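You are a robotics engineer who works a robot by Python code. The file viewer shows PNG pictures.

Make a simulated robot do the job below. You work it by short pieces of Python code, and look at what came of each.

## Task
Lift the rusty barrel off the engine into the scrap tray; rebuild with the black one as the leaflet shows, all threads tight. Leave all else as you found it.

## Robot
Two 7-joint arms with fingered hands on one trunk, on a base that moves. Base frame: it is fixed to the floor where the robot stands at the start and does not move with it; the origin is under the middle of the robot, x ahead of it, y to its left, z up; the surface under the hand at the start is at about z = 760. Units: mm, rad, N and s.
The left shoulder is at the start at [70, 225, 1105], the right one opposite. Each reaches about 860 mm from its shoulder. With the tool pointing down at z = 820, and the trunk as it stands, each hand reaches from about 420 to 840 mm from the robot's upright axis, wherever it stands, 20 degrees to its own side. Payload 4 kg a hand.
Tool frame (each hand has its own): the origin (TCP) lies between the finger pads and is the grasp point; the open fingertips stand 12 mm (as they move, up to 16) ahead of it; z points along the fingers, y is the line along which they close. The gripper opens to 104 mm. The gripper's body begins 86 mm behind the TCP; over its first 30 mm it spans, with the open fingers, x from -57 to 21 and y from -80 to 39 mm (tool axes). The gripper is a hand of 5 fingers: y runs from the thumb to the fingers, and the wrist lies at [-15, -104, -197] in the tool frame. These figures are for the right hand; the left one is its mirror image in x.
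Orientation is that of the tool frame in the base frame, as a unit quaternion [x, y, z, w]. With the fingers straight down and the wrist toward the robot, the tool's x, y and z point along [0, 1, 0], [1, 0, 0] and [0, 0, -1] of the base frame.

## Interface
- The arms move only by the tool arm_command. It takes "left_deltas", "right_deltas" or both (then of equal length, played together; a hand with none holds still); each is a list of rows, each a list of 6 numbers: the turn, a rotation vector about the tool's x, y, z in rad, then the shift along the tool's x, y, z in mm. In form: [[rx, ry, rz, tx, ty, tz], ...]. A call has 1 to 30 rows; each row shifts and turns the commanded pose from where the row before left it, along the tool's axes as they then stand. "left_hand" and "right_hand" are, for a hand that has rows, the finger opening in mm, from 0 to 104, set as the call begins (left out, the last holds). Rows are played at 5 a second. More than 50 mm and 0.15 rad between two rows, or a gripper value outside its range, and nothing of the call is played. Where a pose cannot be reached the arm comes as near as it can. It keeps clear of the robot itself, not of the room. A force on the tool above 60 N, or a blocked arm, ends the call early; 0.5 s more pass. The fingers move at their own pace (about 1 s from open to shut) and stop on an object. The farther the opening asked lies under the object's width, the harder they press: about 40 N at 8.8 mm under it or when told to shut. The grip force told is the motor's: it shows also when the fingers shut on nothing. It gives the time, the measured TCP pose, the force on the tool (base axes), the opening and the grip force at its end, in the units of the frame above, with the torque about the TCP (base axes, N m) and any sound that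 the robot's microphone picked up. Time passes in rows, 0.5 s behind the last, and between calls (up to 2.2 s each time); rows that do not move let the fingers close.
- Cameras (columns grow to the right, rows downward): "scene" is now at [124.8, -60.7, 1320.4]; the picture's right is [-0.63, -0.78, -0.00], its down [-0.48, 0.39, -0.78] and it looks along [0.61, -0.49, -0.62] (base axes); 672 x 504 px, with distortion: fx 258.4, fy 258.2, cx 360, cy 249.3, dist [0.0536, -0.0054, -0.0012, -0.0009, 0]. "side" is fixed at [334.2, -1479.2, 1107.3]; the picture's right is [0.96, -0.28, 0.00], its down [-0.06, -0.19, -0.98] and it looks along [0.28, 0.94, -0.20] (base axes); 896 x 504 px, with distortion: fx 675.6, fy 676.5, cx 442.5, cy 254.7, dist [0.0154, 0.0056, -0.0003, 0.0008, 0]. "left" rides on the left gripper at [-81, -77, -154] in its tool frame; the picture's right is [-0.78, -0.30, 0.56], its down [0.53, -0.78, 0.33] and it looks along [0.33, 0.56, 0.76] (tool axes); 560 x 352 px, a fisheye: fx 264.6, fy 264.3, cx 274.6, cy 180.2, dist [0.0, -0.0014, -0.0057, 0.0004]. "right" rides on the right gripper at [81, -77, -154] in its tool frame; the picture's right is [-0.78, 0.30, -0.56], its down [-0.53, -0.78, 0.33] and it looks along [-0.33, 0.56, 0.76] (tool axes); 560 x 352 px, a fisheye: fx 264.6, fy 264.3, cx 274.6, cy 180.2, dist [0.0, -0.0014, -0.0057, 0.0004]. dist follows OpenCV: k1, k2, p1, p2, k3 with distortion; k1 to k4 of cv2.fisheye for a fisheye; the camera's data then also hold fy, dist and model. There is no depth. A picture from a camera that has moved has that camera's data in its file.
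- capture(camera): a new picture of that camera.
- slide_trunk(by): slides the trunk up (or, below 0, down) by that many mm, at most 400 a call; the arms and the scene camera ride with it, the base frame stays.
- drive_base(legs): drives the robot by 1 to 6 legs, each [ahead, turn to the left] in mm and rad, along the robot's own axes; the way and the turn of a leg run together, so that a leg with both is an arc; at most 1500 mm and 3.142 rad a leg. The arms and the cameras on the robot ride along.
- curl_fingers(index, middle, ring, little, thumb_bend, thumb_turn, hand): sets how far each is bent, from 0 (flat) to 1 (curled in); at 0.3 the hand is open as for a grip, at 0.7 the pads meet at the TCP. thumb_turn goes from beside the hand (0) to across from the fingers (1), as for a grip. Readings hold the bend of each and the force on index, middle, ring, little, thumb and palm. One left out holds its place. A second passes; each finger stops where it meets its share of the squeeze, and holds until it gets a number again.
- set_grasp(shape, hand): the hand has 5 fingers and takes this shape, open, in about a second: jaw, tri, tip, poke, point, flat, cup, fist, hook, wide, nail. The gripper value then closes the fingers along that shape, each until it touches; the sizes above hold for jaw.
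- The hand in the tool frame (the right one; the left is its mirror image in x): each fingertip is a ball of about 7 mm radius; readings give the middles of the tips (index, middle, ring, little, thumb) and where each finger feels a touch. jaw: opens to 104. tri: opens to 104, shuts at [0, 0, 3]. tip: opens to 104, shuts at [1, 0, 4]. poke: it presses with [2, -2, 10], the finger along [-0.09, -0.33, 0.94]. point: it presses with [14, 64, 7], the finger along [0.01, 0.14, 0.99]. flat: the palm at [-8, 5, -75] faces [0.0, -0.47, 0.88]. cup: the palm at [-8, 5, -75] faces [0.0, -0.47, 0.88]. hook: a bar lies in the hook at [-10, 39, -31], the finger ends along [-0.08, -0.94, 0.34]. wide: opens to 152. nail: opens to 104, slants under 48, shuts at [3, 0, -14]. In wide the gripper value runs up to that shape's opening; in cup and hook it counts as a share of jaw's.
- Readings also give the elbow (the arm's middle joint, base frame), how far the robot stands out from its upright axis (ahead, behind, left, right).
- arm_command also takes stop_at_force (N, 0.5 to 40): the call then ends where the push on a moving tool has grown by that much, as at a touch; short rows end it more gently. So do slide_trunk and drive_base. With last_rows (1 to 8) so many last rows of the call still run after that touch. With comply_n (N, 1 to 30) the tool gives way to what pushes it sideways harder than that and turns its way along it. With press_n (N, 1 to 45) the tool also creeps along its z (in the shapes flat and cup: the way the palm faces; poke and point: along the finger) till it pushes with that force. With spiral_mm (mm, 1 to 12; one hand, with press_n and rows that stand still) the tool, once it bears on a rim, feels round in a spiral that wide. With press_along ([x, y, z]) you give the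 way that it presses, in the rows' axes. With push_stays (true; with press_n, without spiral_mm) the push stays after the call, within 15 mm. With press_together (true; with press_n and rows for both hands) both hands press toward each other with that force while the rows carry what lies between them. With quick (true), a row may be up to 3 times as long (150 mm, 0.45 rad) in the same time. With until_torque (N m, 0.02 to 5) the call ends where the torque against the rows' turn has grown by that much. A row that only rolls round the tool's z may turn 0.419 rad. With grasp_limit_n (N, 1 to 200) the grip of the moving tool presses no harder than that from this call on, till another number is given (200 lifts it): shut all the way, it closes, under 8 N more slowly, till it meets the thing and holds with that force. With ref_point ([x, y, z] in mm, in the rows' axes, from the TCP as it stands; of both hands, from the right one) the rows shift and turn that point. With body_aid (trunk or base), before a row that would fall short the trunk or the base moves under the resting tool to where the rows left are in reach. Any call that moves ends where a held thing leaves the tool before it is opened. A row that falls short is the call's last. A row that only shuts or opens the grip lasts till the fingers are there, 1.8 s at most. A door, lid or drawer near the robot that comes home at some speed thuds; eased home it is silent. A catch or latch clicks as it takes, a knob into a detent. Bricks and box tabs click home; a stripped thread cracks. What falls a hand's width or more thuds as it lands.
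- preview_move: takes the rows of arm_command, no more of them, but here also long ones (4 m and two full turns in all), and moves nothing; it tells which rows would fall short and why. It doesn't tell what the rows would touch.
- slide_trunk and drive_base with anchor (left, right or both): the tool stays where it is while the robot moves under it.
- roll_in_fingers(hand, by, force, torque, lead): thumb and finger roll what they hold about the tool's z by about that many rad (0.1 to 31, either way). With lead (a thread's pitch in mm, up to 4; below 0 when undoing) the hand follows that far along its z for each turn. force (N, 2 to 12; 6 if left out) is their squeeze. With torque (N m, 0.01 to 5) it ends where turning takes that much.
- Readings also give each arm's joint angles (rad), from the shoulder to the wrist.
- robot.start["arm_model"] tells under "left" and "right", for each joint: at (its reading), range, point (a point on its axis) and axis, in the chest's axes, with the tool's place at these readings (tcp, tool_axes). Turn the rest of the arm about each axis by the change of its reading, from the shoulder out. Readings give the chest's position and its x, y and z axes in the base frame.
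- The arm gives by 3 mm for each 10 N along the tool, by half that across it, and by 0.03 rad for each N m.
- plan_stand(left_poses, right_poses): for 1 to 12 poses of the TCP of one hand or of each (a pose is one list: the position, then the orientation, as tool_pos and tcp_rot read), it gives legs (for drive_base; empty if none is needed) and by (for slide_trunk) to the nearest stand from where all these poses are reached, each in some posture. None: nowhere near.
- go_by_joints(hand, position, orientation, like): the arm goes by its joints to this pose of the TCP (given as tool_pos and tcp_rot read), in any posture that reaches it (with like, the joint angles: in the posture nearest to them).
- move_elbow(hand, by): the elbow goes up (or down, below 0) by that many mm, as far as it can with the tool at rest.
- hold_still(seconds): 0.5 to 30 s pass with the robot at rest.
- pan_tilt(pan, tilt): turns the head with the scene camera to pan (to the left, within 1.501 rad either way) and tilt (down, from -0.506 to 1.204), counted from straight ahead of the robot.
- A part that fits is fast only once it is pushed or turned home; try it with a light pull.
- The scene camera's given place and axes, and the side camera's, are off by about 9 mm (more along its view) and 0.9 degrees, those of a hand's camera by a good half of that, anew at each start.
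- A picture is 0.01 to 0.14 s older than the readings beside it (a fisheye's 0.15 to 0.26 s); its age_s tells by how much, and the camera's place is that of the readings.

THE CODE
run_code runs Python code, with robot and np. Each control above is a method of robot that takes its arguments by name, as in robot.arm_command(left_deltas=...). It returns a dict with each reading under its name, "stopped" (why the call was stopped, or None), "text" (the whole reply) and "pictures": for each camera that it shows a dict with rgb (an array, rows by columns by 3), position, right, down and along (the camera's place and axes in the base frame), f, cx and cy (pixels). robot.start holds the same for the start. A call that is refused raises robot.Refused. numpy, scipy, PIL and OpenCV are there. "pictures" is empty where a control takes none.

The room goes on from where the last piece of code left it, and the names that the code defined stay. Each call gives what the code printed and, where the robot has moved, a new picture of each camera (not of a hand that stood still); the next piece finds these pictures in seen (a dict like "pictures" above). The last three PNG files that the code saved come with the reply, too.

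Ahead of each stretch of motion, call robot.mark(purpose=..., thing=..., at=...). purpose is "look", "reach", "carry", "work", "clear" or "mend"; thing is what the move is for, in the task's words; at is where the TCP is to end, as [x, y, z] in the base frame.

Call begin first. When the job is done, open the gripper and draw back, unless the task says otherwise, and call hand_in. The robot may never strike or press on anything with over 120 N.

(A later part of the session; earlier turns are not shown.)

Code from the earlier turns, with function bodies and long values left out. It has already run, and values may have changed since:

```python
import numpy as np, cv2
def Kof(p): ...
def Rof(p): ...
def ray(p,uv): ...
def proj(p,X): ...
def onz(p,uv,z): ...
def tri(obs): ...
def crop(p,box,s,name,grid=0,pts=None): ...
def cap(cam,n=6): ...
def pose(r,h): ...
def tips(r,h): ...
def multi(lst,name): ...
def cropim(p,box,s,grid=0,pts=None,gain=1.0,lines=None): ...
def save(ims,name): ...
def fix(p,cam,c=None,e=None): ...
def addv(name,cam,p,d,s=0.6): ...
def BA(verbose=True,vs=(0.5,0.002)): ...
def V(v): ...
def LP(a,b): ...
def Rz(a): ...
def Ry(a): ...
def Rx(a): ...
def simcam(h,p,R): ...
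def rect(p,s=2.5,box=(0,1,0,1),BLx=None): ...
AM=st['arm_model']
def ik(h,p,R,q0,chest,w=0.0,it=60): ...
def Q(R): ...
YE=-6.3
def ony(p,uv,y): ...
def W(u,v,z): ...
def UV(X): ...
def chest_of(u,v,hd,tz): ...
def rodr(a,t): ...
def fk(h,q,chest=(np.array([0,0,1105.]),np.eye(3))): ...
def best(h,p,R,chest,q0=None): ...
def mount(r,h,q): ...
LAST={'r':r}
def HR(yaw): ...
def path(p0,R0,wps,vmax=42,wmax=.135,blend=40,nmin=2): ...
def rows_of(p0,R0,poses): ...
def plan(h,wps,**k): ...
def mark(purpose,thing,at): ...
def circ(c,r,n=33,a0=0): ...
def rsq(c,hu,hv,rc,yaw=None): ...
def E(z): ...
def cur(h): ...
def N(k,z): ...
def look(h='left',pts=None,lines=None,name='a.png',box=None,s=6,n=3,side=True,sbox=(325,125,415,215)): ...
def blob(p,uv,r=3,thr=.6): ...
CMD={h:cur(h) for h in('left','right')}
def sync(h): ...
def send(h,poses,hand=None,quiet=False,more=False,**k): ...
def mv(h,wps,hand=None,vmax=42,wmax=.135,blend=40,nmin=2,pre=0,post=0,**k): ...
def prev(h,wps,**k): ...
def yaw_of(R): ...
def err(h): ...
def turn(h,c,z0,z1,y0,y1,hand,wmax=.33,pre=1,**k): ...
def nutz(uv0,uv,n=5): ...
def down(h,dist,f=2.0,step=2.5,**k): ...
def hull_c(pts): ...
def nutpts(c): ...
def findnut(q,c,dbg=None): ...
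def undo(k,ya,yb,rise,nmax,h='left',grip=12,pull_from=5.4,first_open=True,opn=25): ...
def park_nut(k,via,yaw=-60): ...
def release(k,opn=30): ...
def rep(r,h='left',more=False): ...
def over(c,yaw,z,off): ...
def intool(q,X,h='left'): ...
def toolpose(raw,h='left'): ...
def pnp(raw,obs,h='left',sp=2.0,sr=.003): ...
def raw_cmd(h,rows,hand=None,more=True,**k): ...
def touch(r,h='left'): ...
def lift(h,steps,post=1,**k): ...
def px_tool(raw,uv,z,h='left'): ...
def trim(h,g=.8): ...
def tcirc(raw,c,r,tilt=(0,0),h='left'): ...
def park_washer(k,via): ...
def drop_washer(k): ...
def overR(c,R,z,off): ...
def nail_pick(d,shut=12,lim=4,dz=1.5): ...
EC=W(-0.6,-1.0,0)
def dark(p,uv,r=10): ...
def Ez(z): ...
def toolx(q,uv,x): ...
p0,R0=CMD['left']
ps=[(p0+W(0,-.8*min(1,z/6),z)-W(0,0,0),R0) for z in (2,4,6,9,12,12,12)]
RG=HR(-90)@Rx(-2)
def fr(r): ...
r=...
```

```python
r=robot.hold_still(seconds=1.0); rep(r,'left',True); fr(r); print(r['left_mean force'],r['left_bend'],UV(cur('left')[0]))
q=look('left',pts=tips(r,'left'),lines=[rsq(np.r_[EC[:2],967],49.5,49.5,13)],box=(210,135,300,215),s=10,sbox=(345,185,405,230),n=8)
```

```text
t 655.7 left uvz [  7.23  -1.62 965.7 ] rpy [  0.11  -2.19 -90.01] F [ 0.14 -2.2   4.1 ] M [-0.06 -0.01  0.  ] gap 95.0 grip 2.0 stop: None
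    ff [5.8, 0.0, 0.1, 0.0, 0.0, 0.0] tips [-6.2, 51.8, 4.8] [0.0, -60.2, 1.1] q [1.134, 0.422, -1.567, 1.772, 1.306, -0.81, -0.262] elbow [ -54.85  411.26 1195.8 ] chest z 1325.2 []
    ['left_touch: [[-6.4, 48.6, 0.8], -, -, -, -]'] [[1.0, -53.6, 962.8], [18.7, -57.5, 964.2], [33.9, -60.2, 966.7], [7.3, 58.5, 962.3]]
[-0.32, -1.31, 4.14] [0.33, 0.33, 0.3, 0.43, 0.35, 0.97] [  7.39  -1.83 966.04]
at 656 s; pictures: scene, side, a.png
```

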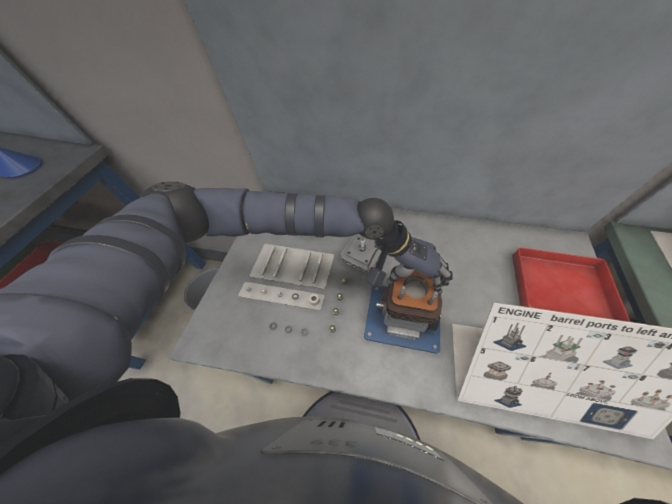

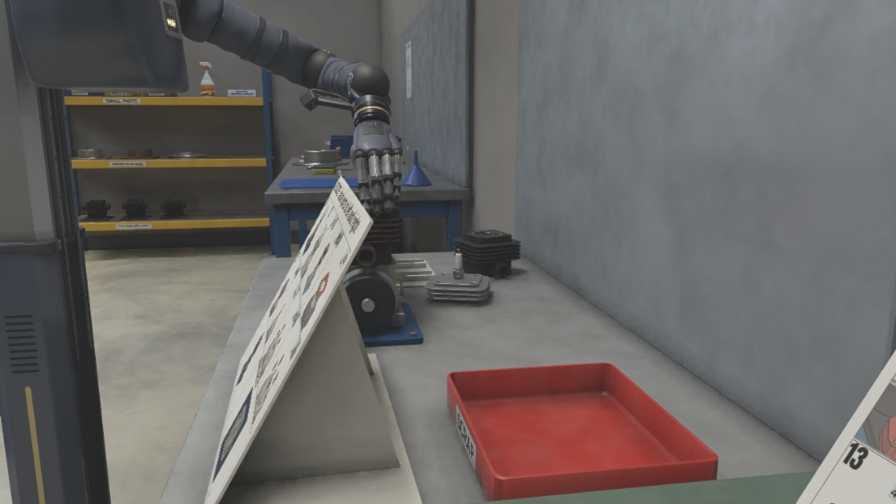

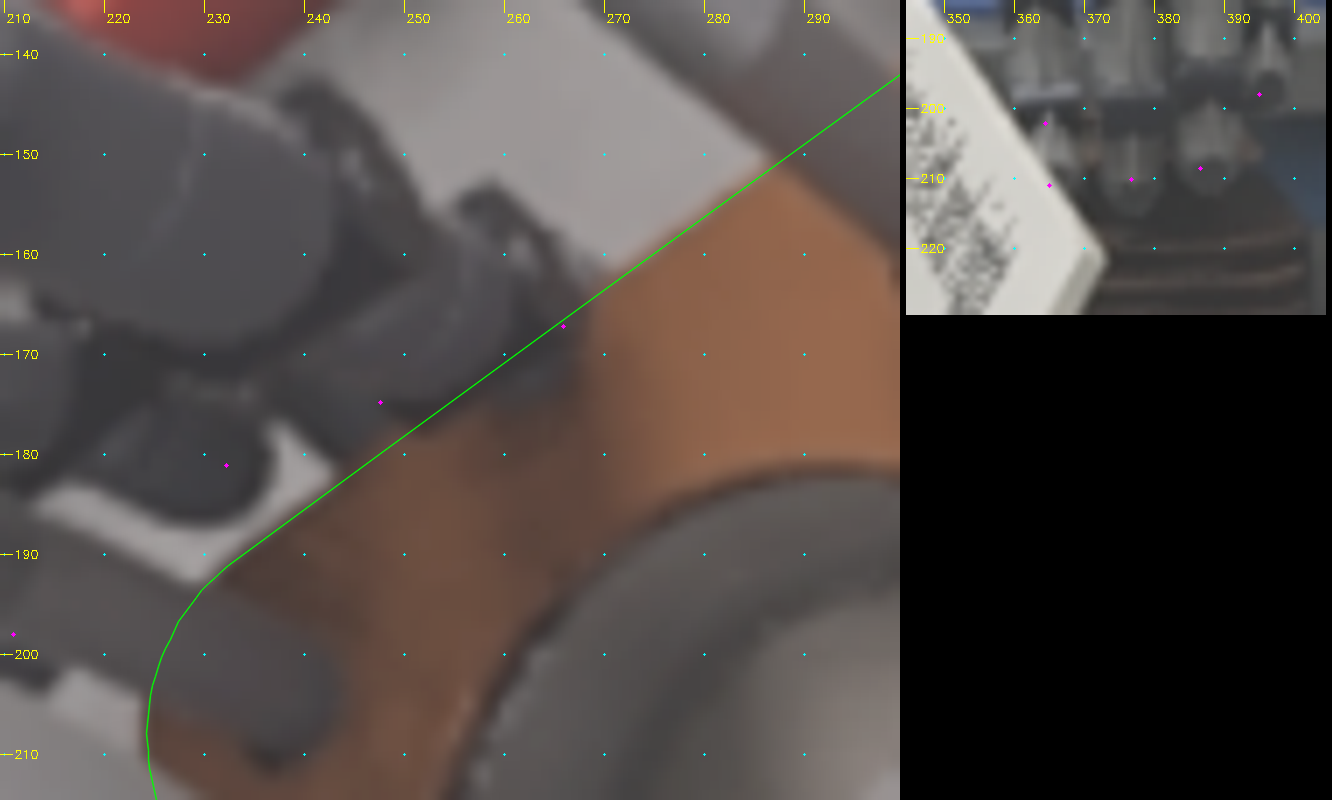

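```python
mark('carry','copper head gasket',W(7,-1,975))
r=lift('left',[1.5,2,3,3.5],post=2,more=True); fr(r); print(UV(cur('left')[0]))
q=look('left',pts=tips(r,'left'),lines=[rsq(np.r_[EC[:2],z],49.5,49.5,13) for z in (967,976)],box=(190,120,390,330),s=5,sbox=(345,180,415,230),n=4)
```

```text
t 657.4 left uvz [  8.29   0.61 975.6 ] rpy [ -0.13  -2.4  -90.01] F [0.25 0.43 0.3 ] M [-0.01 -0.02 -0.03] gap 96.1 grip 0.1 stop: stopped in row 6 (left hand): the held thing left the tool; the commanded pose is now the measured one
    ff [0.2, 0.1, 0.0, 0.1, 0.0, 0.0] tips [-6.4, 52.5, 5.0] [-0.4, -57.0, 2.3] q [1.147, 0.435, -1.557, 1.791, 1.318, -0.822, -0.26] elbow [ -55.38  412.41 1199.6 ] chest z 1325.2 ['of: [2.793, -1.92]']
    [] [[1.9, -52.1, 972.8], [19.8, -55.3, 974.3], [34.6, -55.5, 977.7], [7.9, 57.5, 970.9]]
[  8.4    1.16 976.3 ]
at 657 s; pictures: scene, left, side, a.png
```

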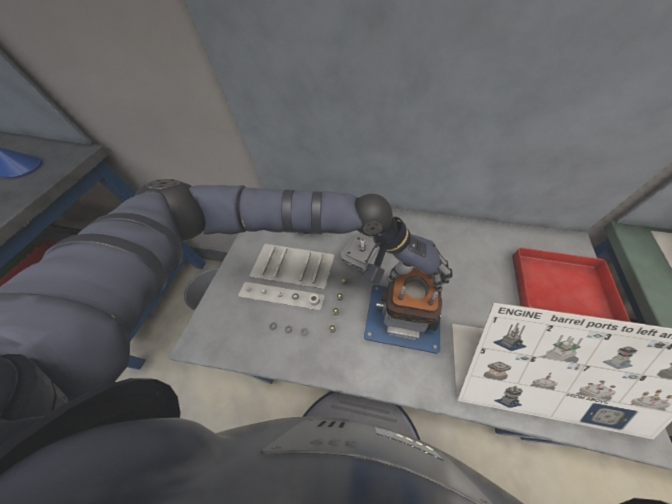

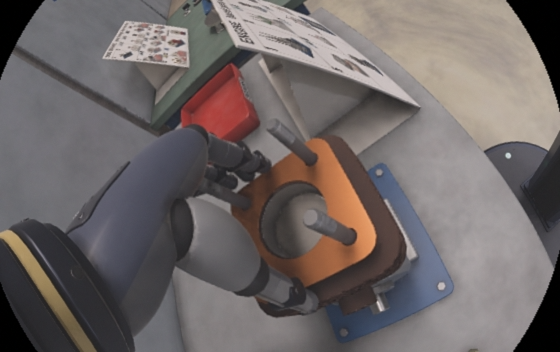

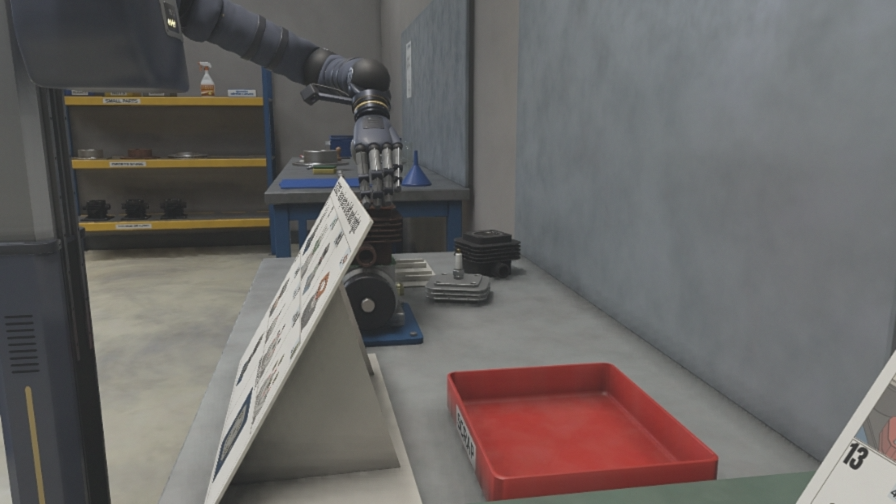

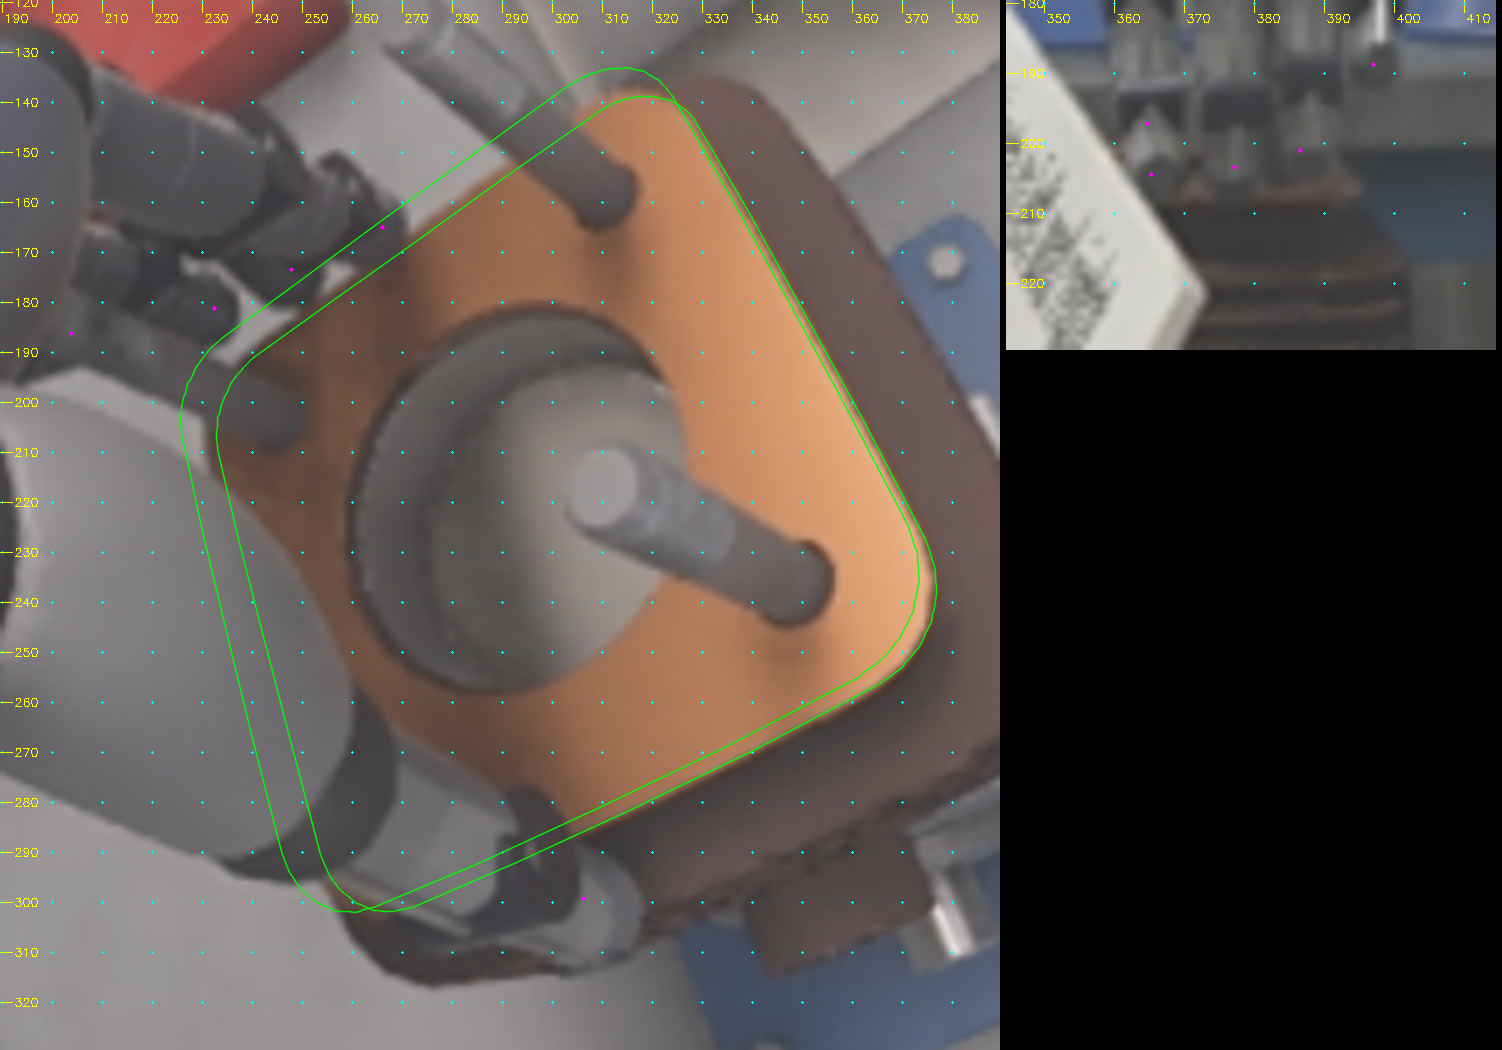

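```python
def walk(o,nm,d=0):
    if isinstance(o,dict):
        if 'left_finger forces' in o: print(nm,o['time_s'],o.get('left_shape'),o['left_finger forces'],o['left_finger_gap'],o['left_gripper_force'],touch(o))
        elif d<2:
            for k,v in o.items(): walk(v,nm+'.'+str(k),d+1)
    elif isinstance(o,(list,tuple)) and d<2:
        for i,v in enumerate(o[:50]): walk(v,nm+'[%d]'%i,d+1)
for k,v in list(globals().items()):
    if not k.startswith('__'): walk(v,k)
q=fix(cap('left',12),'left'); qr=fix(cap('right',12),'right')
r=LAST['r']; Tl=tips(r,'left'); Tr=tips(r,'right')
def ball(q,c,rad=7):
    d=c-q['position']; d/=np.linalg.norm(d); a=np.cross(d,[0,0,1.]); a/=np.linalg.norm(a); b=np.cross(d,a); t=np.linspace(0,2*np.pi,25)
    return proj(q,c+rad*(np.outer(np.cos(t),a)+np.outer(np.sin(t),b)))
save([cropim(q,(255,260,335,330),10,10,None,1.6,[ball(q,Tl[4])]),cropim(qr,(215,260,295,330),10,10,None,1.6,[ball(qr,Tr[4])])],'a.png')
save([cropim(qr,(200,110,400,340),5,20,None,1.4,[ball(qr,t) for t in Tr])],'b.png')
```

```text
st 0.0 jaw [0.0, 0.0, 0.0, 0.1, 0.0, 0.1] 103.8 0.0 []
r 657.4 wide [0.2, 0.1, 0.0, 0.1, 0.0, 0.0] 96.1 0.1 []
R1 12.6 jaw [0.0, 0.1, 0.1, 0.0, 0.1, 0.1] 103.8 0.1 []
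LAST.r 657.4 wide [0.2, 0.1, 0.0, 0.1, 0.0, 0.0] 96.1 0.1 []
R2 18.6 tip [0.0, 0.0, 0.0, 0.1, 0.0, 0.0] 35.6 0.0 []
R3 308.8 tip [0.1, 0.1, 0.0, 0.0, 0.0, 0.0] 30.2 0.1 []
R4 385.8 tip [10.6, 0.0, 0.0, 0.0, 10.6, 0.0] 13.4 12.2 ['left_touch: [[-0.5, 7.8, 4.4], -, -, -, [-1.5, -9.4, 1.8]]']
R5 398.6 tip [0.0, 0.0, 0.1, 0.0, 0.0, 0.0] 28.4 0.0 []
R6 508.1 tip [10.3, 0.0, 0.0, 0.0, 10.3, 0.1] 14.3 11.6 ['left_touch: [[0.5, 9.6, 4.6], -, -, -, [-1.0, -7.9, 2.3]]']
R7 513.7 tip [11.2, 0.0, 0.0, 0.0, 10.4, 0.1] 14.2 12.3 ['left_touch: [[0.1, 10.1, 4.2], -, -, -, [-1.3, -8.4, 3.4]]']
RG0 615.6 tri [15.6, 9.5, 0.1, 0.1, 26.2, 0.0] 12.5 30.4 ['left_touch: [[-10.8, 13.1, 4.0], [5.1, 6.7, 3.4], -, -, [-2.1, -8.5, 2.1]]']
RH1 622.2 tri [22.4, 4.4, 0.0, 0.1, 23.2, 0.0] 13.3 29.9 ['left_touch: [[-1.5, 13.6, 2.9], [5.2, 5.0, 5.2], -, -, [-4.8, -7.9, 1.9]]']
at 657 s; pictures: a.png, b.png
```

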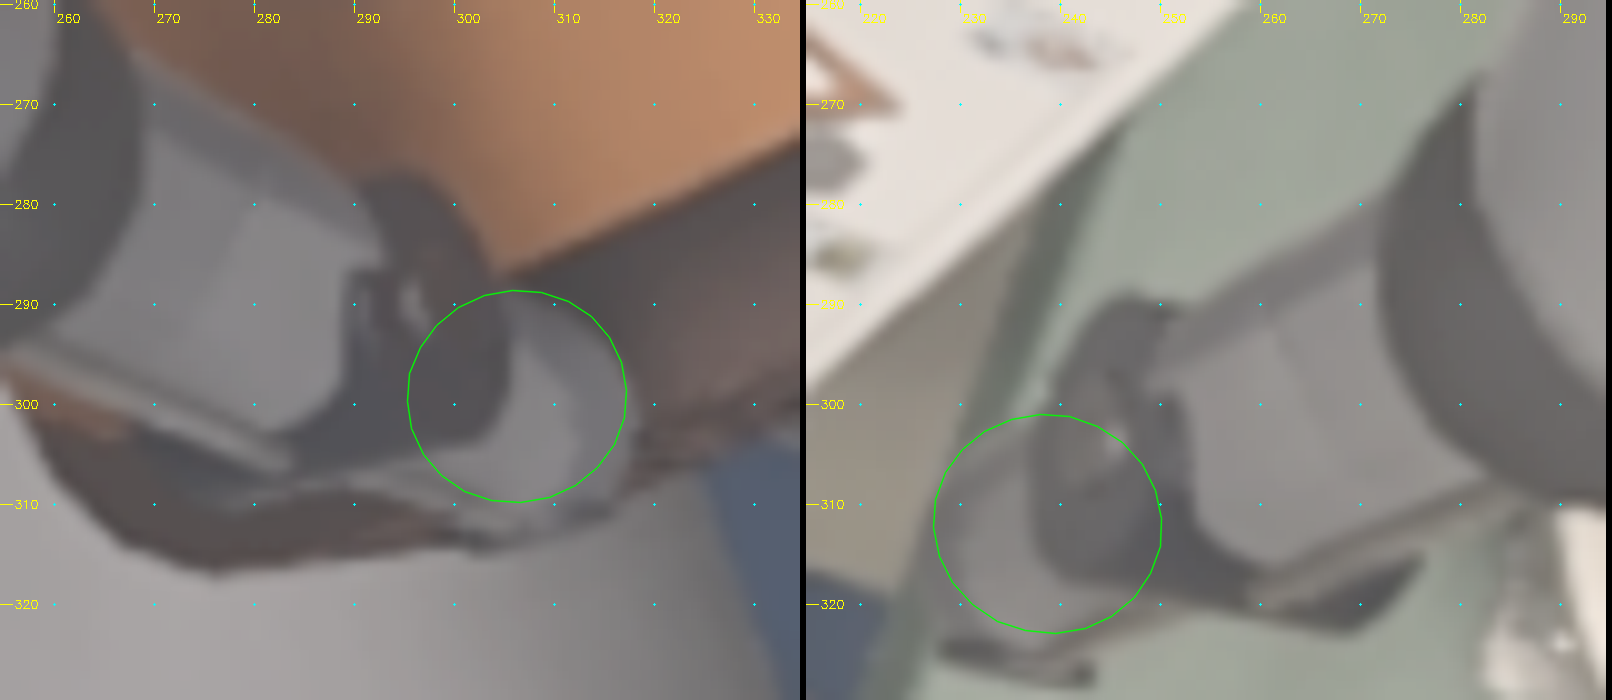

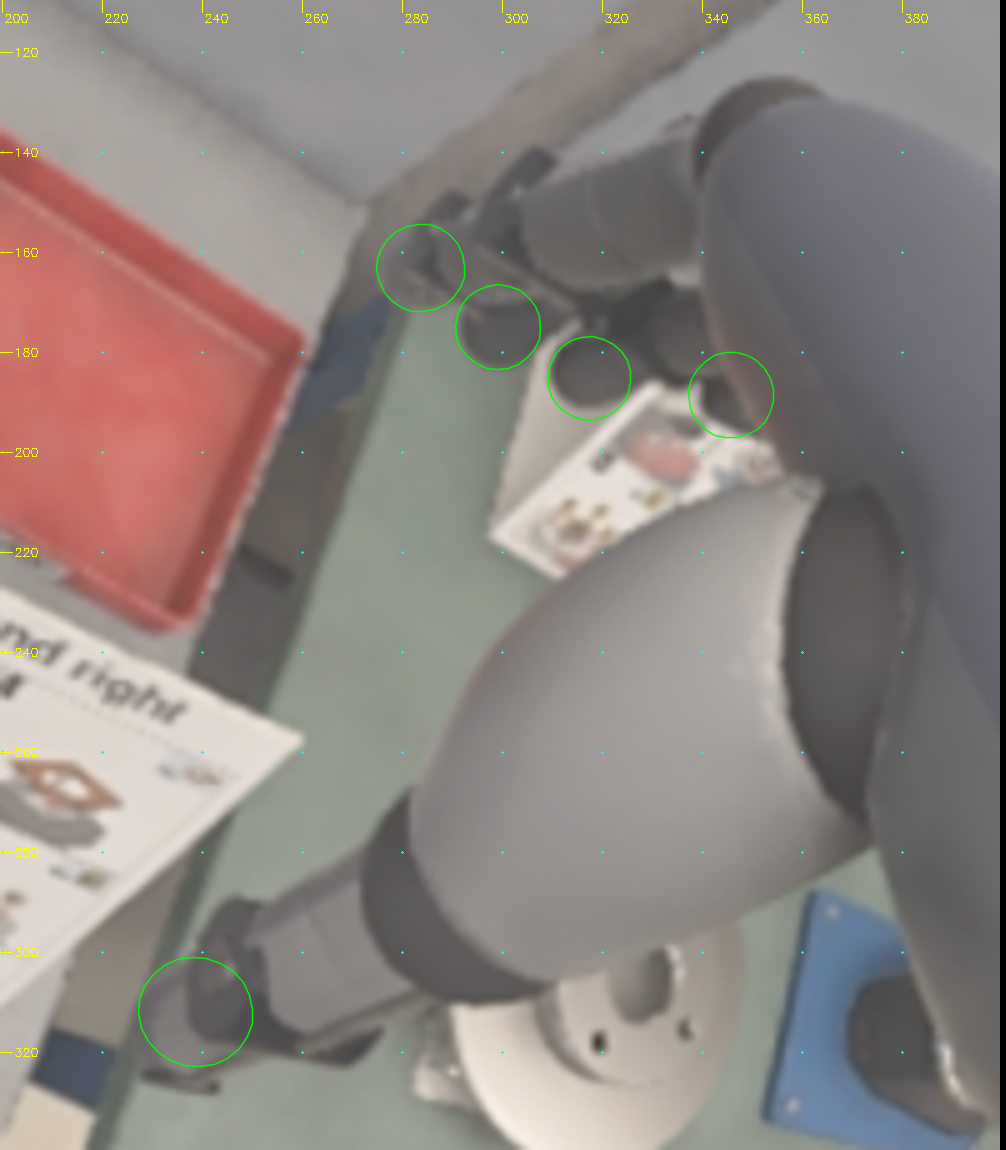

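```python
mark('mend','copper head gasket',W(6.5,-1,965))
r=mv('left',[(W(6.5,-1.5,977),RG)],hand=110,post=0,quiet=True)
r=down('left',12,f=3,step=4,quiet=True)
r=send('left',[CMD['left']]*1,quiet=True); print(UV(cur('left')[0]))
r=send('left',[CMD['left']]*5,hand=88,grasp_limit_n=8,more=True); fr(r); print(r.get('left_mean force'),r['left_bend'],r['left_fingertips'],UV(cur('left')[0]))
q=look('left',pts=tips(r,'left'),lines=[rsq(np.r_[EC[:2],967],49.5,49.5,13)],box=(190,120,390,330),s=5,sbox=(345,180,415,230),n=4)
```

```text
[  5.71  -2.89 964.04]
t 661.4 left uvz [  6.28  -3.03 968.5 ] rpy [  0.46  -2.09 -90.02] F [ 0.14 -0.39  6.3 ] M [ 0.06  0.01 -0.05] gap 92.4 grip 7.7 stop: None
    ff [2.5, 0.3, 0.1, 0.1, 3.0, 0.0] tips [-5.7, 50.1, 2.7] [-0.1, -56.3, 2.6] q [1.138, 0.417, -1.564, 1.778, 1.292, -0.822, -0.246] elbow [ -51.69  404.47 1196.6 ] chest z 1325.9 ['of: [2.793, -1.92]']
    ['left_touch: [[-5.8, 48.5, 4.1], -, -, -, [-0.7, -52.7, 0.3]]'] [[0.6, -53.2, 967.5], [17.0, -57.7, 966.9], [33.8, -52.7, 970.7], [6.2, 53.1, 963.9]]
[0.12, 0.53, 5.12] [0.37, 0.34, 0.38, 0.39, 0.34, 0.98] [[-5.7, 50.1, 2.7], [10.7, 54.6, 3.7], [27.5, 49.7, -0.1], [43.0, 48.2, -14.7], [-0.1, -56.3, 2.6]] [  6.16  -3.42 969.32]
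at 662 s; pictures: scene, left, side, a.png
```

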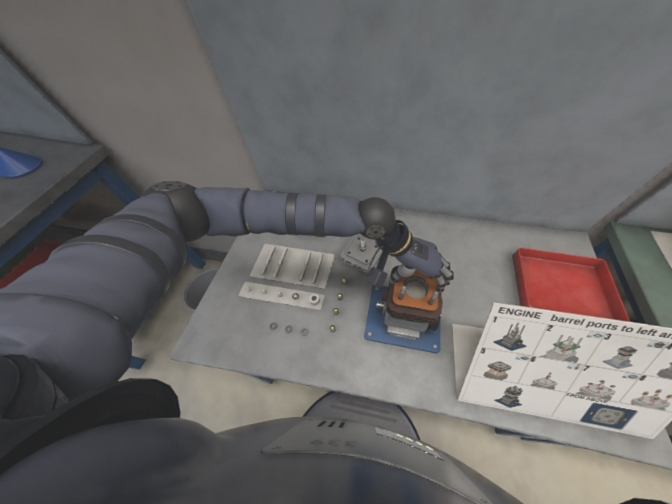

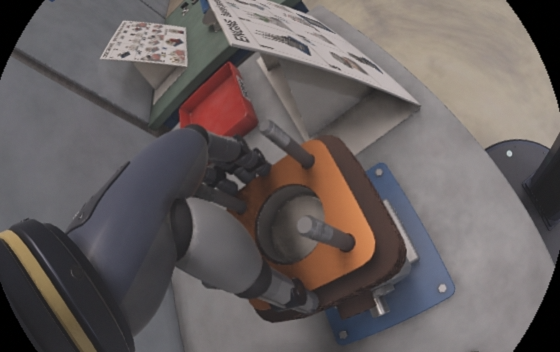

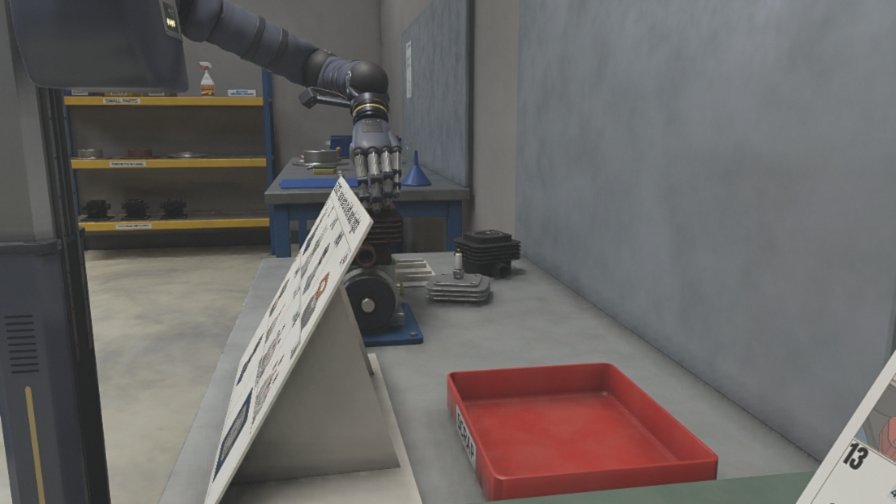

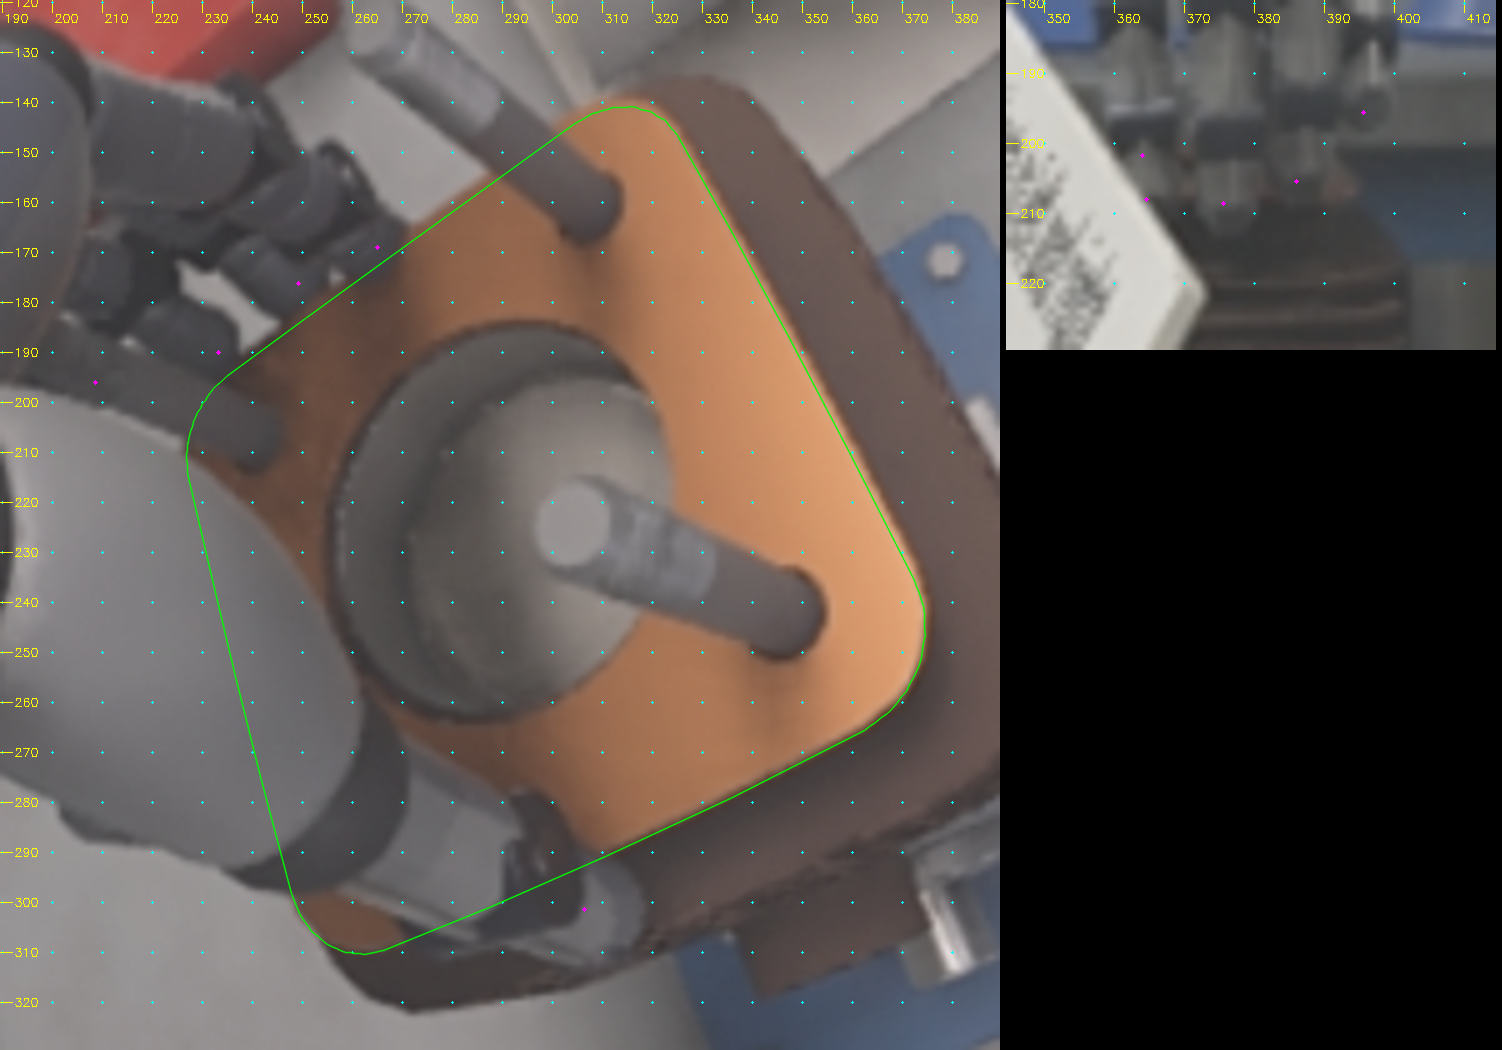

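```python
r=robot.hold_still(seconds=.5); rep(r,'left',True); fr(r)
mark('carry','copper head gasket',W(6.5,-2,975))
p0,R0=CMD['left']; dv=W(0,1,0)-W(0,0,0)
r=send('left',[(p0+dv*a+[0,0,z],R0) for a,z in ((.3,2),(.6,4),(.6,5),(.6,5))],more=True); fr(r); print(r['left_fingertips'])
q=look('left',pts=tips(r,'left'),lines=[rsq(np.r_[EC[:2],967],49.5,49.5,13)],box=(190,120,390,330),s=5,sbox=(345,180,415,230),n=4)
```

```text
t 662.0 left uvz [  6.74  -3.59 969.5 ] rpy [  0.57  -2.21 -89.91] F [0.13 2.43 7.1 ] M [ 0.06 -0.02 -0.04] gap 91.7 grip 7.4 stop: None
    ff [3.8, 0.2, 0.1, 0.1, 1.1, 0.0] tips [-5.6, 50.5, 3.4] [-0.1, -56.3, 2.6] q [1.138, 0.419, -1.562, 1.78, 1.29, -0.819, -0.246] elbow [ -51.69  404.47 1196.6 ] chest z 1325.9 []
    ['left_touch: [[-5.9, 48.5, 4.2], -, -, -, [-0.5, -51.3, 1.1]]'] [[1.3, -54.2, 967.9], [18.2, -57.2, 967.7], [34.0, -53.0, 972.9], [6.6, 52.6, 964.8]]
t 663.4 left uvz [  6.43  -1.71 972.1 ] rpy [ -0.01  -2.3  -89.89] F [0.91 1.81 5.3 ] M [-0.26 -0.13  0.01] gap 83.1 grip 1.4 stop: None
    ff [0.7, 0.8, 4.0, 0.1, 2.2, 0.1] tips [-6.3, 46.4, 4.0] [-0.6, -51.6, 2.3] q [1.14, 0.426, -1.557, 1.785, 1.307, -0.822, -0.255] elbow [ -54.9   413.47 1200.2 ] chest z 1325.4 ['of: [2.793, -1.92]']
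    ['left_touch: [[-3.6, 47.5, 8.5], [10.4, 49.9, 6.3], [30.1, 45.8, 6.4], -, [0.3, -49.1, 0.9]]'] [[0.2, -48.2, 969.9], [17.2, -53.6, 970.2], [34.1, -46.1, 974.3], [5.8, 49.8, 967.7]]
[[-6.3, 46.4, 4.0], [10.7, 51.8, 4.0], [27.6, 44.5, -0.3], [42.4, 45.0, -13.7], [-0.6, -51.6, 2.3]]
at 663 s; pictures: scene, left, side, a.png
```

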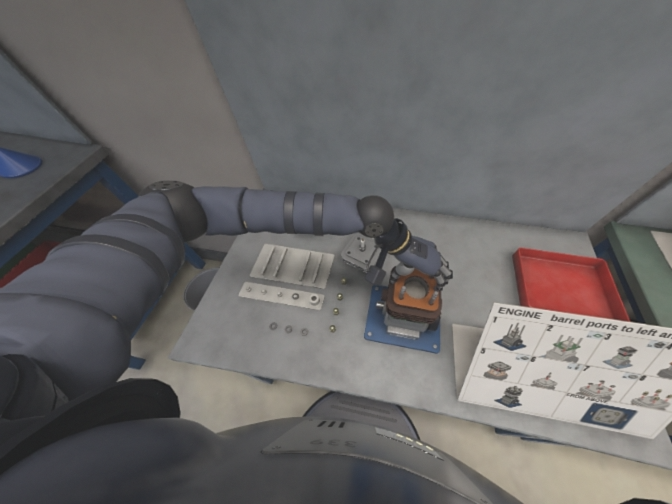

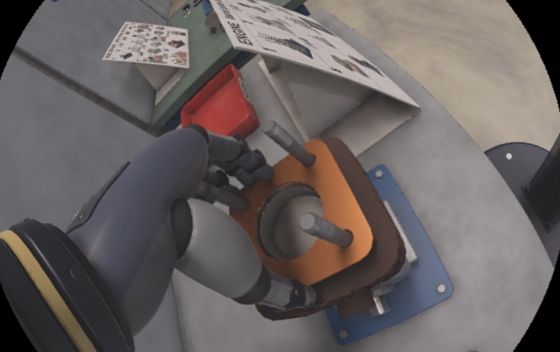

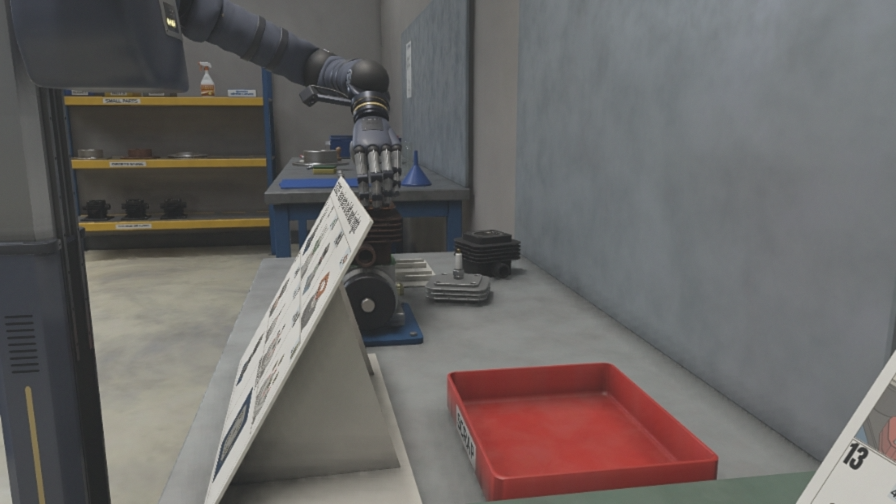

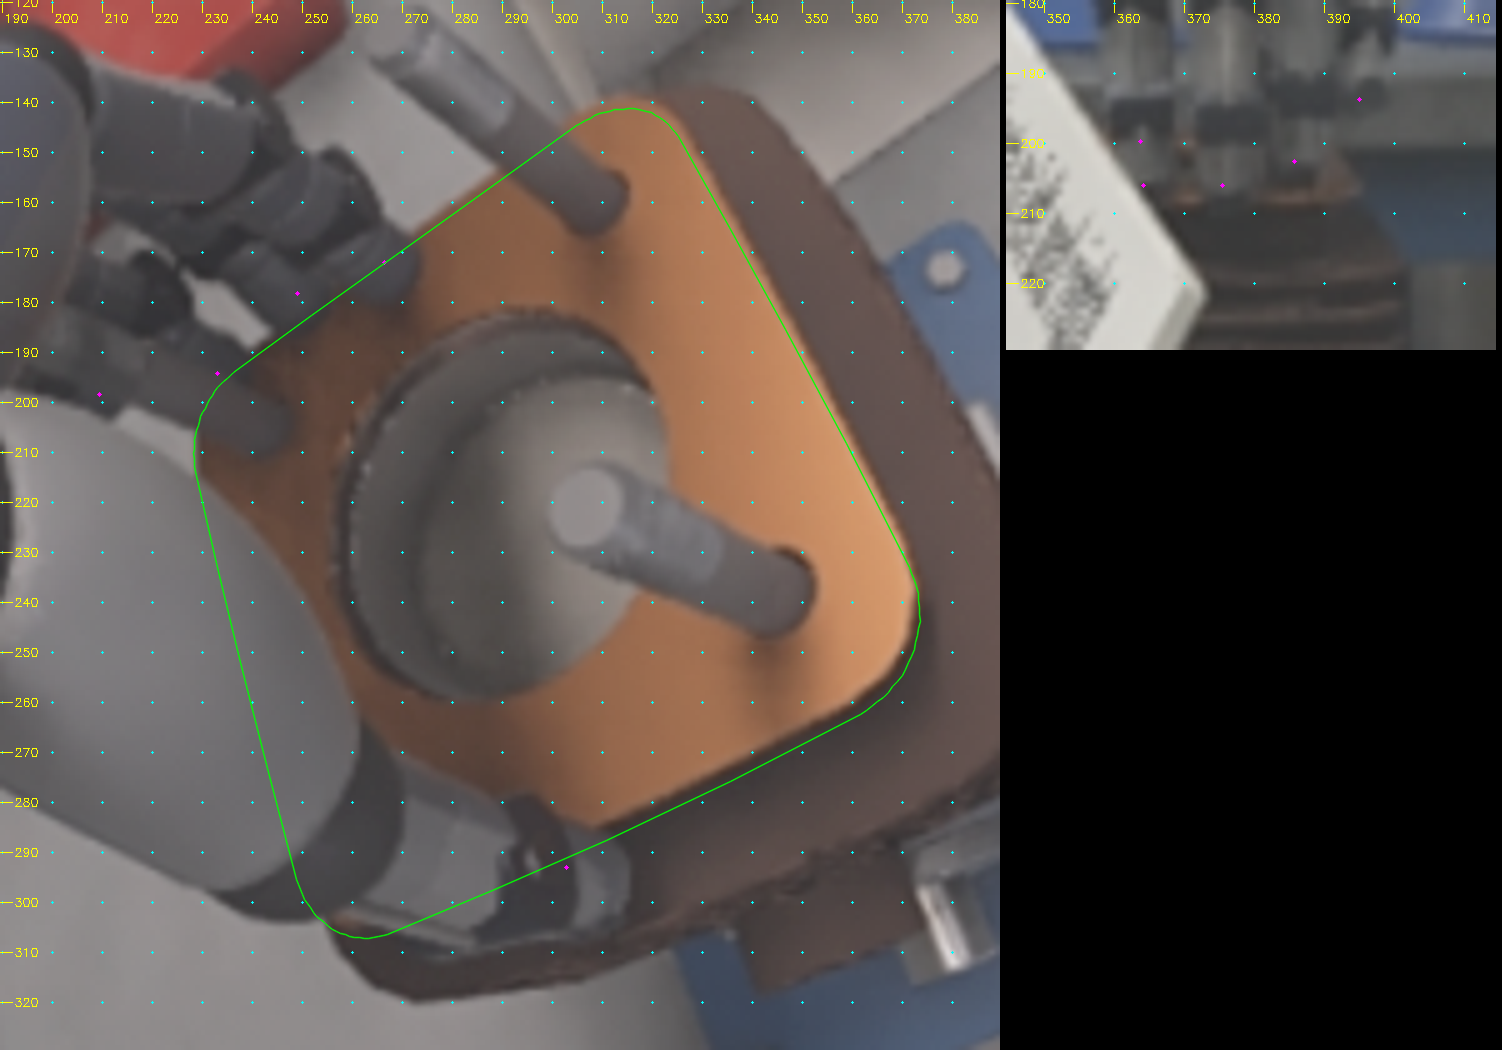

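```python
print(np.array(AM['left']['range']).T); print(np.array(AM['right']['range']).T)
r=LAST['r']; print(r['right_joint angles'], UV(np.array(r['right_tool_pos'])), UV(np.array(r['right_elbow'])), UV(np.array(r['chest position'])), r['robot x, y, heading'])
print(yaw_of(pose(r,'right')[1]))
```

```text
[[-1.15 -0.4  -2.57  0.03 -2.86 -2.01 -3.  ]
 [ 2.97  2.57  2.57  2.51  2.86  2.01  3.  ]]
[[-1.15 -0.4  -2.57  0.03 -2.86 -2.01 -3.  ]
 [ 2.97  2.57  2.57  2.51  2.86  2.01  3.  ]]
[-0.143, 1.236, 1.176, 2.07, 1.527, -1.993, 0.206] [ -97.92 -421.59 1307.  ] [-351.58 -470.53 1233.  ] [-410.58   72.08 1325.4 ] [122.7, -270.4, -0.122]
-0.670761498043969
at 663 s; pictures: none, as the robot has not moved
```

```python
def crad(h,c,hd,tip,th,half=55.,pit=0):
    s=1 if h=='left' else -1
    R=Rz(YE+hd)@Ry(pit)@Rz(-YE)@HR(-90*s)@Rx(th); t=np.array(c)+Rz(YE+hd)@np.array([0,s*half,0])
    return t-R@np.array([s*2.5,tip[0],tip[1]]),R
bu,bv,_=UV(np.array([122.7,-270.4,0])); print(bu,bv,np.degrees(-.122)-YE)
for tip,th in (((106,-22),25),((95,-17),12),((84,-13),-3)):
  print('tip',tip,th)
  for nm,c,hd,bh,tz in (('eng lo',W(0,-1,959),0,-.7,220),('eng hi',W(0,-1,1040),0,-.7,220),('eng lo',W(0,-1,959),0,-.7,330),('eng hi',W(0,-1,1040),0,-.7,330),('railR',W(109,310,770),26,26,220),('railR',W(109,310,770),26,26,100),('railRhi',W(109,310,1040),26,26,330),('railL',W(109,435,770),36,36,100)):
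    o=[]
    for h in ('left','right'):
        p_,R_=crad(h,c,hd,tip,th); m,q_,pts=best(h,p_,R_,chest_of(bu,bv,bh,tz))
        o.append('%s m %.2f q %s el %s wr %s'%(h[0],m,np.round(q_,1),None if pts is None else np.round(UV(pts[3])),None if pts is None else np.round(UV(pts[5]))))
    print(' ',nm,tz,' | '.join(o))
```

```text
-408.7782974921647 75.79710461959236 -0.6900851005960433
tip (106, -22) 25
  eng lo 220 l m 0.55 q [ 1.1  0.6 -1.3  2.   1.2 -1.5 -0.3] el [ -84.  465. 1189.] wr [  12.  171. 1207.] | r m 0.49 q [ 0.8  0.9 -1.   2.   1.3 -1.5 -0.7] el [-191. -406. 1181.] wr [  13. -173. 1207.]
  eng hi 220 l m 0.49 q [ 1.3  0.6 -1.3  2.   1.4 -1.5 -0.2] el [ -63.  469. 1245.] wr [  12.  171. 1288.] | r m 0.43 q [ 1.   1.  -1.1  2.1  1.5 -1.6 -0.6] el [-171. -418. 1235.] wr [  13. -173. 1288.]
  eng lo 330 l m 0.74 q [ 0.9  0.6 -1.5  1.8  1.  -1.3 -0.4] el [-105.  454. 1256.] wr [  12.  171. 1207.] | r m 0.68 q [ 0.6  0.8 -1.   1.8  1.1 -1.3 -0.8] el [-208. -387. 1248.] wr [  13. -173. 1207.]
  eng hi 330 l m 0.59 q [ 1.   0.6 -1.4  1.9  1.1 -1.4 -0.3] el [ -92.  463. 1283.] wr [  12.  171. 1288.] | r m 0.53 q [ 0.7  0.9 -1.   2.   1.2 -1.5 -0.7] el [-197. -402. 1277.] wr [  13. -173. 1288.]
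  railR 220 l m 0.69 q [ 1.   0.3 -1.6  0.8  1.5 -1.  -1. ] el [-230.  498. 1159.] wr [  45.  470. 1018.] | r m 0.76 q [ 1.   0.4 -1.6  0.9  1.5 -1.  -1.1] el [  38.  -65. 1162.] wr [ 195.  161. 1018.]
  railR 100 l m 0.86 q [ 1.2  0.5 -1.6  1.2  1.5 -1.1 -0.8] el [-242.  550. 1107.] wr [  45.  470. 1018.] | r m 0.89 q [ 1.3  0.5 -1.7  1.2  1.6 -1.1 -0.9] el [  71. -105. 1118.] wr [ 195.  161. 1018.]
  railRhi 330 l m 0.86 q [ 1.4  0.5 -1.7  1.3  1.6 -1.2 -0.8] el [-240.  561. 1372.] wr [  45.  470. 1288.] | r m 0.86 q [ 1.4  0.6 -1.7  1.3  1.6 -1.2 -0.9] el [  77. -112. 1375.] wr [ 196.  161. 1288.]
  railL 100 l m 0.67 q [ 1.3  0.3 -1.6  0.8  1.6 -1.2 -1.1] el [-277.  536. 1104.] wr [  18.  581. 1018.] | r m 0.73 q [ 1.3  0.3 -1.6  0.8  1.6 -1.2 -1.1] el [  76.   43. 1106.] wr [ 220.  303. 1018.]
tip (95, -17) 12
  eng lo 220 l m 0.55 q [ 0.7  0.6 -0.9  2.   1.1 -1.5 -0.5] el [-151.  466. 1107.] wr [  12.  212. 1177.] | r m 0.55 q [ 0.5  0.9 -0.6  2.   1.3 -1.5 -0.9] el [-234. -398. 1135.] wr [  13. -214. 1177.]
  eng hi 220 l m 0.46 q [ 0.9  0.6 -0.9  2.1  1.3 -1.5 -0.4] el [-115.  474. 1150.] wr [  12.  212. 1258.] | r m 0.46 q [ 0.7  1.  -0.7  2.1  1.5 -1.5 -0.7] el [-210. -414. 1175.] wr [  13. -214. 1258.]
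  eng lo 330 l m 0.77 q [ 0.5  0.5 -1.   1.7  1.  -1.2 -0.7] el [-181.  455. 1187.] wr [  12.  212. 1177.] | r m 0.77 q [ 0.4  0.8 -0.8  1.7  1.2 -1.2 -1. ] el [-246. -381. 1219.] wr [  13. -214. 1177.]
  eng hi 330 l m 0.60 q [ 0.6  0.6 -0.9  1.9  1.1 -1.4 -0.6] el [-162.  463. 1206.] wr [  12.  212. 1258.] | r m 0.60 q [ 0.4  0.9 -0.6  1.9  1.3 -1.4 -0.9] el [-240. -393. 1236.] wr [  13. -214. 1258.]
  railR 220 l m 0.69 q [ 0.9  0.3 -1.3  0.7  1.5 -1.  -1.4] el [-251.  488. 1126.] wr [ 27. 507. 988.] | r m 0.70 q [ 0.8  0.3 -0.9  0.7  1.3 -1.1 -1.4] el [  -2.  -66. 1105.] wr [213. 124. 988.]
  railR 100 l m 0.91 q [ 1.2  0.5 -1.6  1.2  1.7 -1.  -1. ] el [-262.  559. 1088.] wr [ 27. 507. 988.] | r m 0.98 q [ 1.2  0.6 -1.6  1.2  1.7 -1.  -1.1] el [  62. -126. 1092.] wr [213. 124. 988.]
  railRhi 330 l m 0.95 q [ 1.2  0.6 -1.6  1.3  1.7 -1.  -1. ] el [-266.  570. 1340.] wr [  27.  507. 1258.] | r m 0.96 q [ 1.3  0.6 -1.6  1.3  1.8 -1.  -1.1] el [  69. -136. 1347.] wr [ 213.  124. 1258.]
  railL 100 l m 0.69 q [ 1.1  0.3 -1.2  0.7  1.5 -1.2 -1.3] el [-295.  529. 1061.] wr [ -6. 614. 988.] | r m 0.69 q [ 1.   0.3 -0.9  0.7  1.3 -1.3 -1.3] el [  51.   34. 1043.] wr [244. 270. 988.]
tip (84, -13) -3
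  eng lo 220 l m 0.60 q [ 0.5  0.6 -0.8  1.9  1.2 -1.2 -0.7] el [-190.  484. 1093.] wr [  12.  252. 1133.] | r m 0.66 q [ 0.3  0.8 -0.5  1.9  1.5 -1.3 -1.1] el [-266. -390. 1110.] wr [  13. -254. 1133.]
  eng hi 220 l m 0.47 q [ 0.6  0.6 -0.7  2.   1.3 -1.4 -0.6] el [-170.  476. 1099.] wr [  12.  252. 1214.] | r m 0.54 q [ 0.4  0.9 -0.4  2.   1.6 -1.5 -0.9] el [-248. -401. 1131.] wr [  13. -254. 1214.]
  eng lo 330 l m 0.86 q [ 0.5  0.6 -1.   1.7  1.3 -0.9 -0.9] el [-194.  476. 1193.] wr [  13.  252. 1133.] | r m 0.92 q [ 0.3  0.8 -0.7  1.6  1.5 -1.1 -1.3] el [-258. -382. 1216.] wr [  13. -254. 1133.]
  eng hi 330 l m 0.66 q [ 0.5  0.6 -0.9  1.9  1.2 -1.1 -0.8] el [-193.  484. 1201.] wr [  13.  252. 1214.] | r m 0.72 q [ 0.3  0.8 -0.5  1.8  1.5 -1.3 -1.2] el [-268. -387. 1217.] wr [  13. -254. 1214.]
  railR 220 l m 0.32 q [ 0.8  0.2 -1.1  0.4  1.8 -1.1 -1.8] el [-234.  453. 1115.] wr [  9. 543. 944.] | r m 0.27 q [ 0.8  0.1 -0.1  0.3  0.9 -1.2 -1.9] el [ -15.  -11. 1106.] wr [231.  88. 944.]
  railR 100 l m 0.92 q [ 1.   0.5 -1.4  1.1  1.9 -1.  -1.4] el [-282.  553. 1053.] wr [  9. 543. 944.] | r m 0.97 q [ 1.   0.6 -1.3  1.   1.9 -1.  -1.4] el [  40. -134. 1046.] wr [231.  88. 944.]
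  railRhi 330 l m 0.98 q [ 1.1  0.6 -1.4  1.2  1.9 -1.  -1.3] el [-289.  566. 1296.] wr [   9.  543. 1214.] | r m 0.96 q [ 1.   0.6 -1.3  1.2  1.9 -1.  -1.3] el [  48. -149. 1297.] wr [ 231.   88. 1214.]
  railL 100 l m 0.47 q [ 1.   0.2 -0.9  0.5  1.6 -1.2 -1.6] el [-292.  510. 1039.] wr [-30. 647. 944.] | r m 0.45 q [ 0.9  0.1 -0.3  0.5  1.  -1.4 -1.7] el [  22.   64. 1021.] wr [268. 238. 944.]
at 663 s; pictures: none, as the robot has not moved
```

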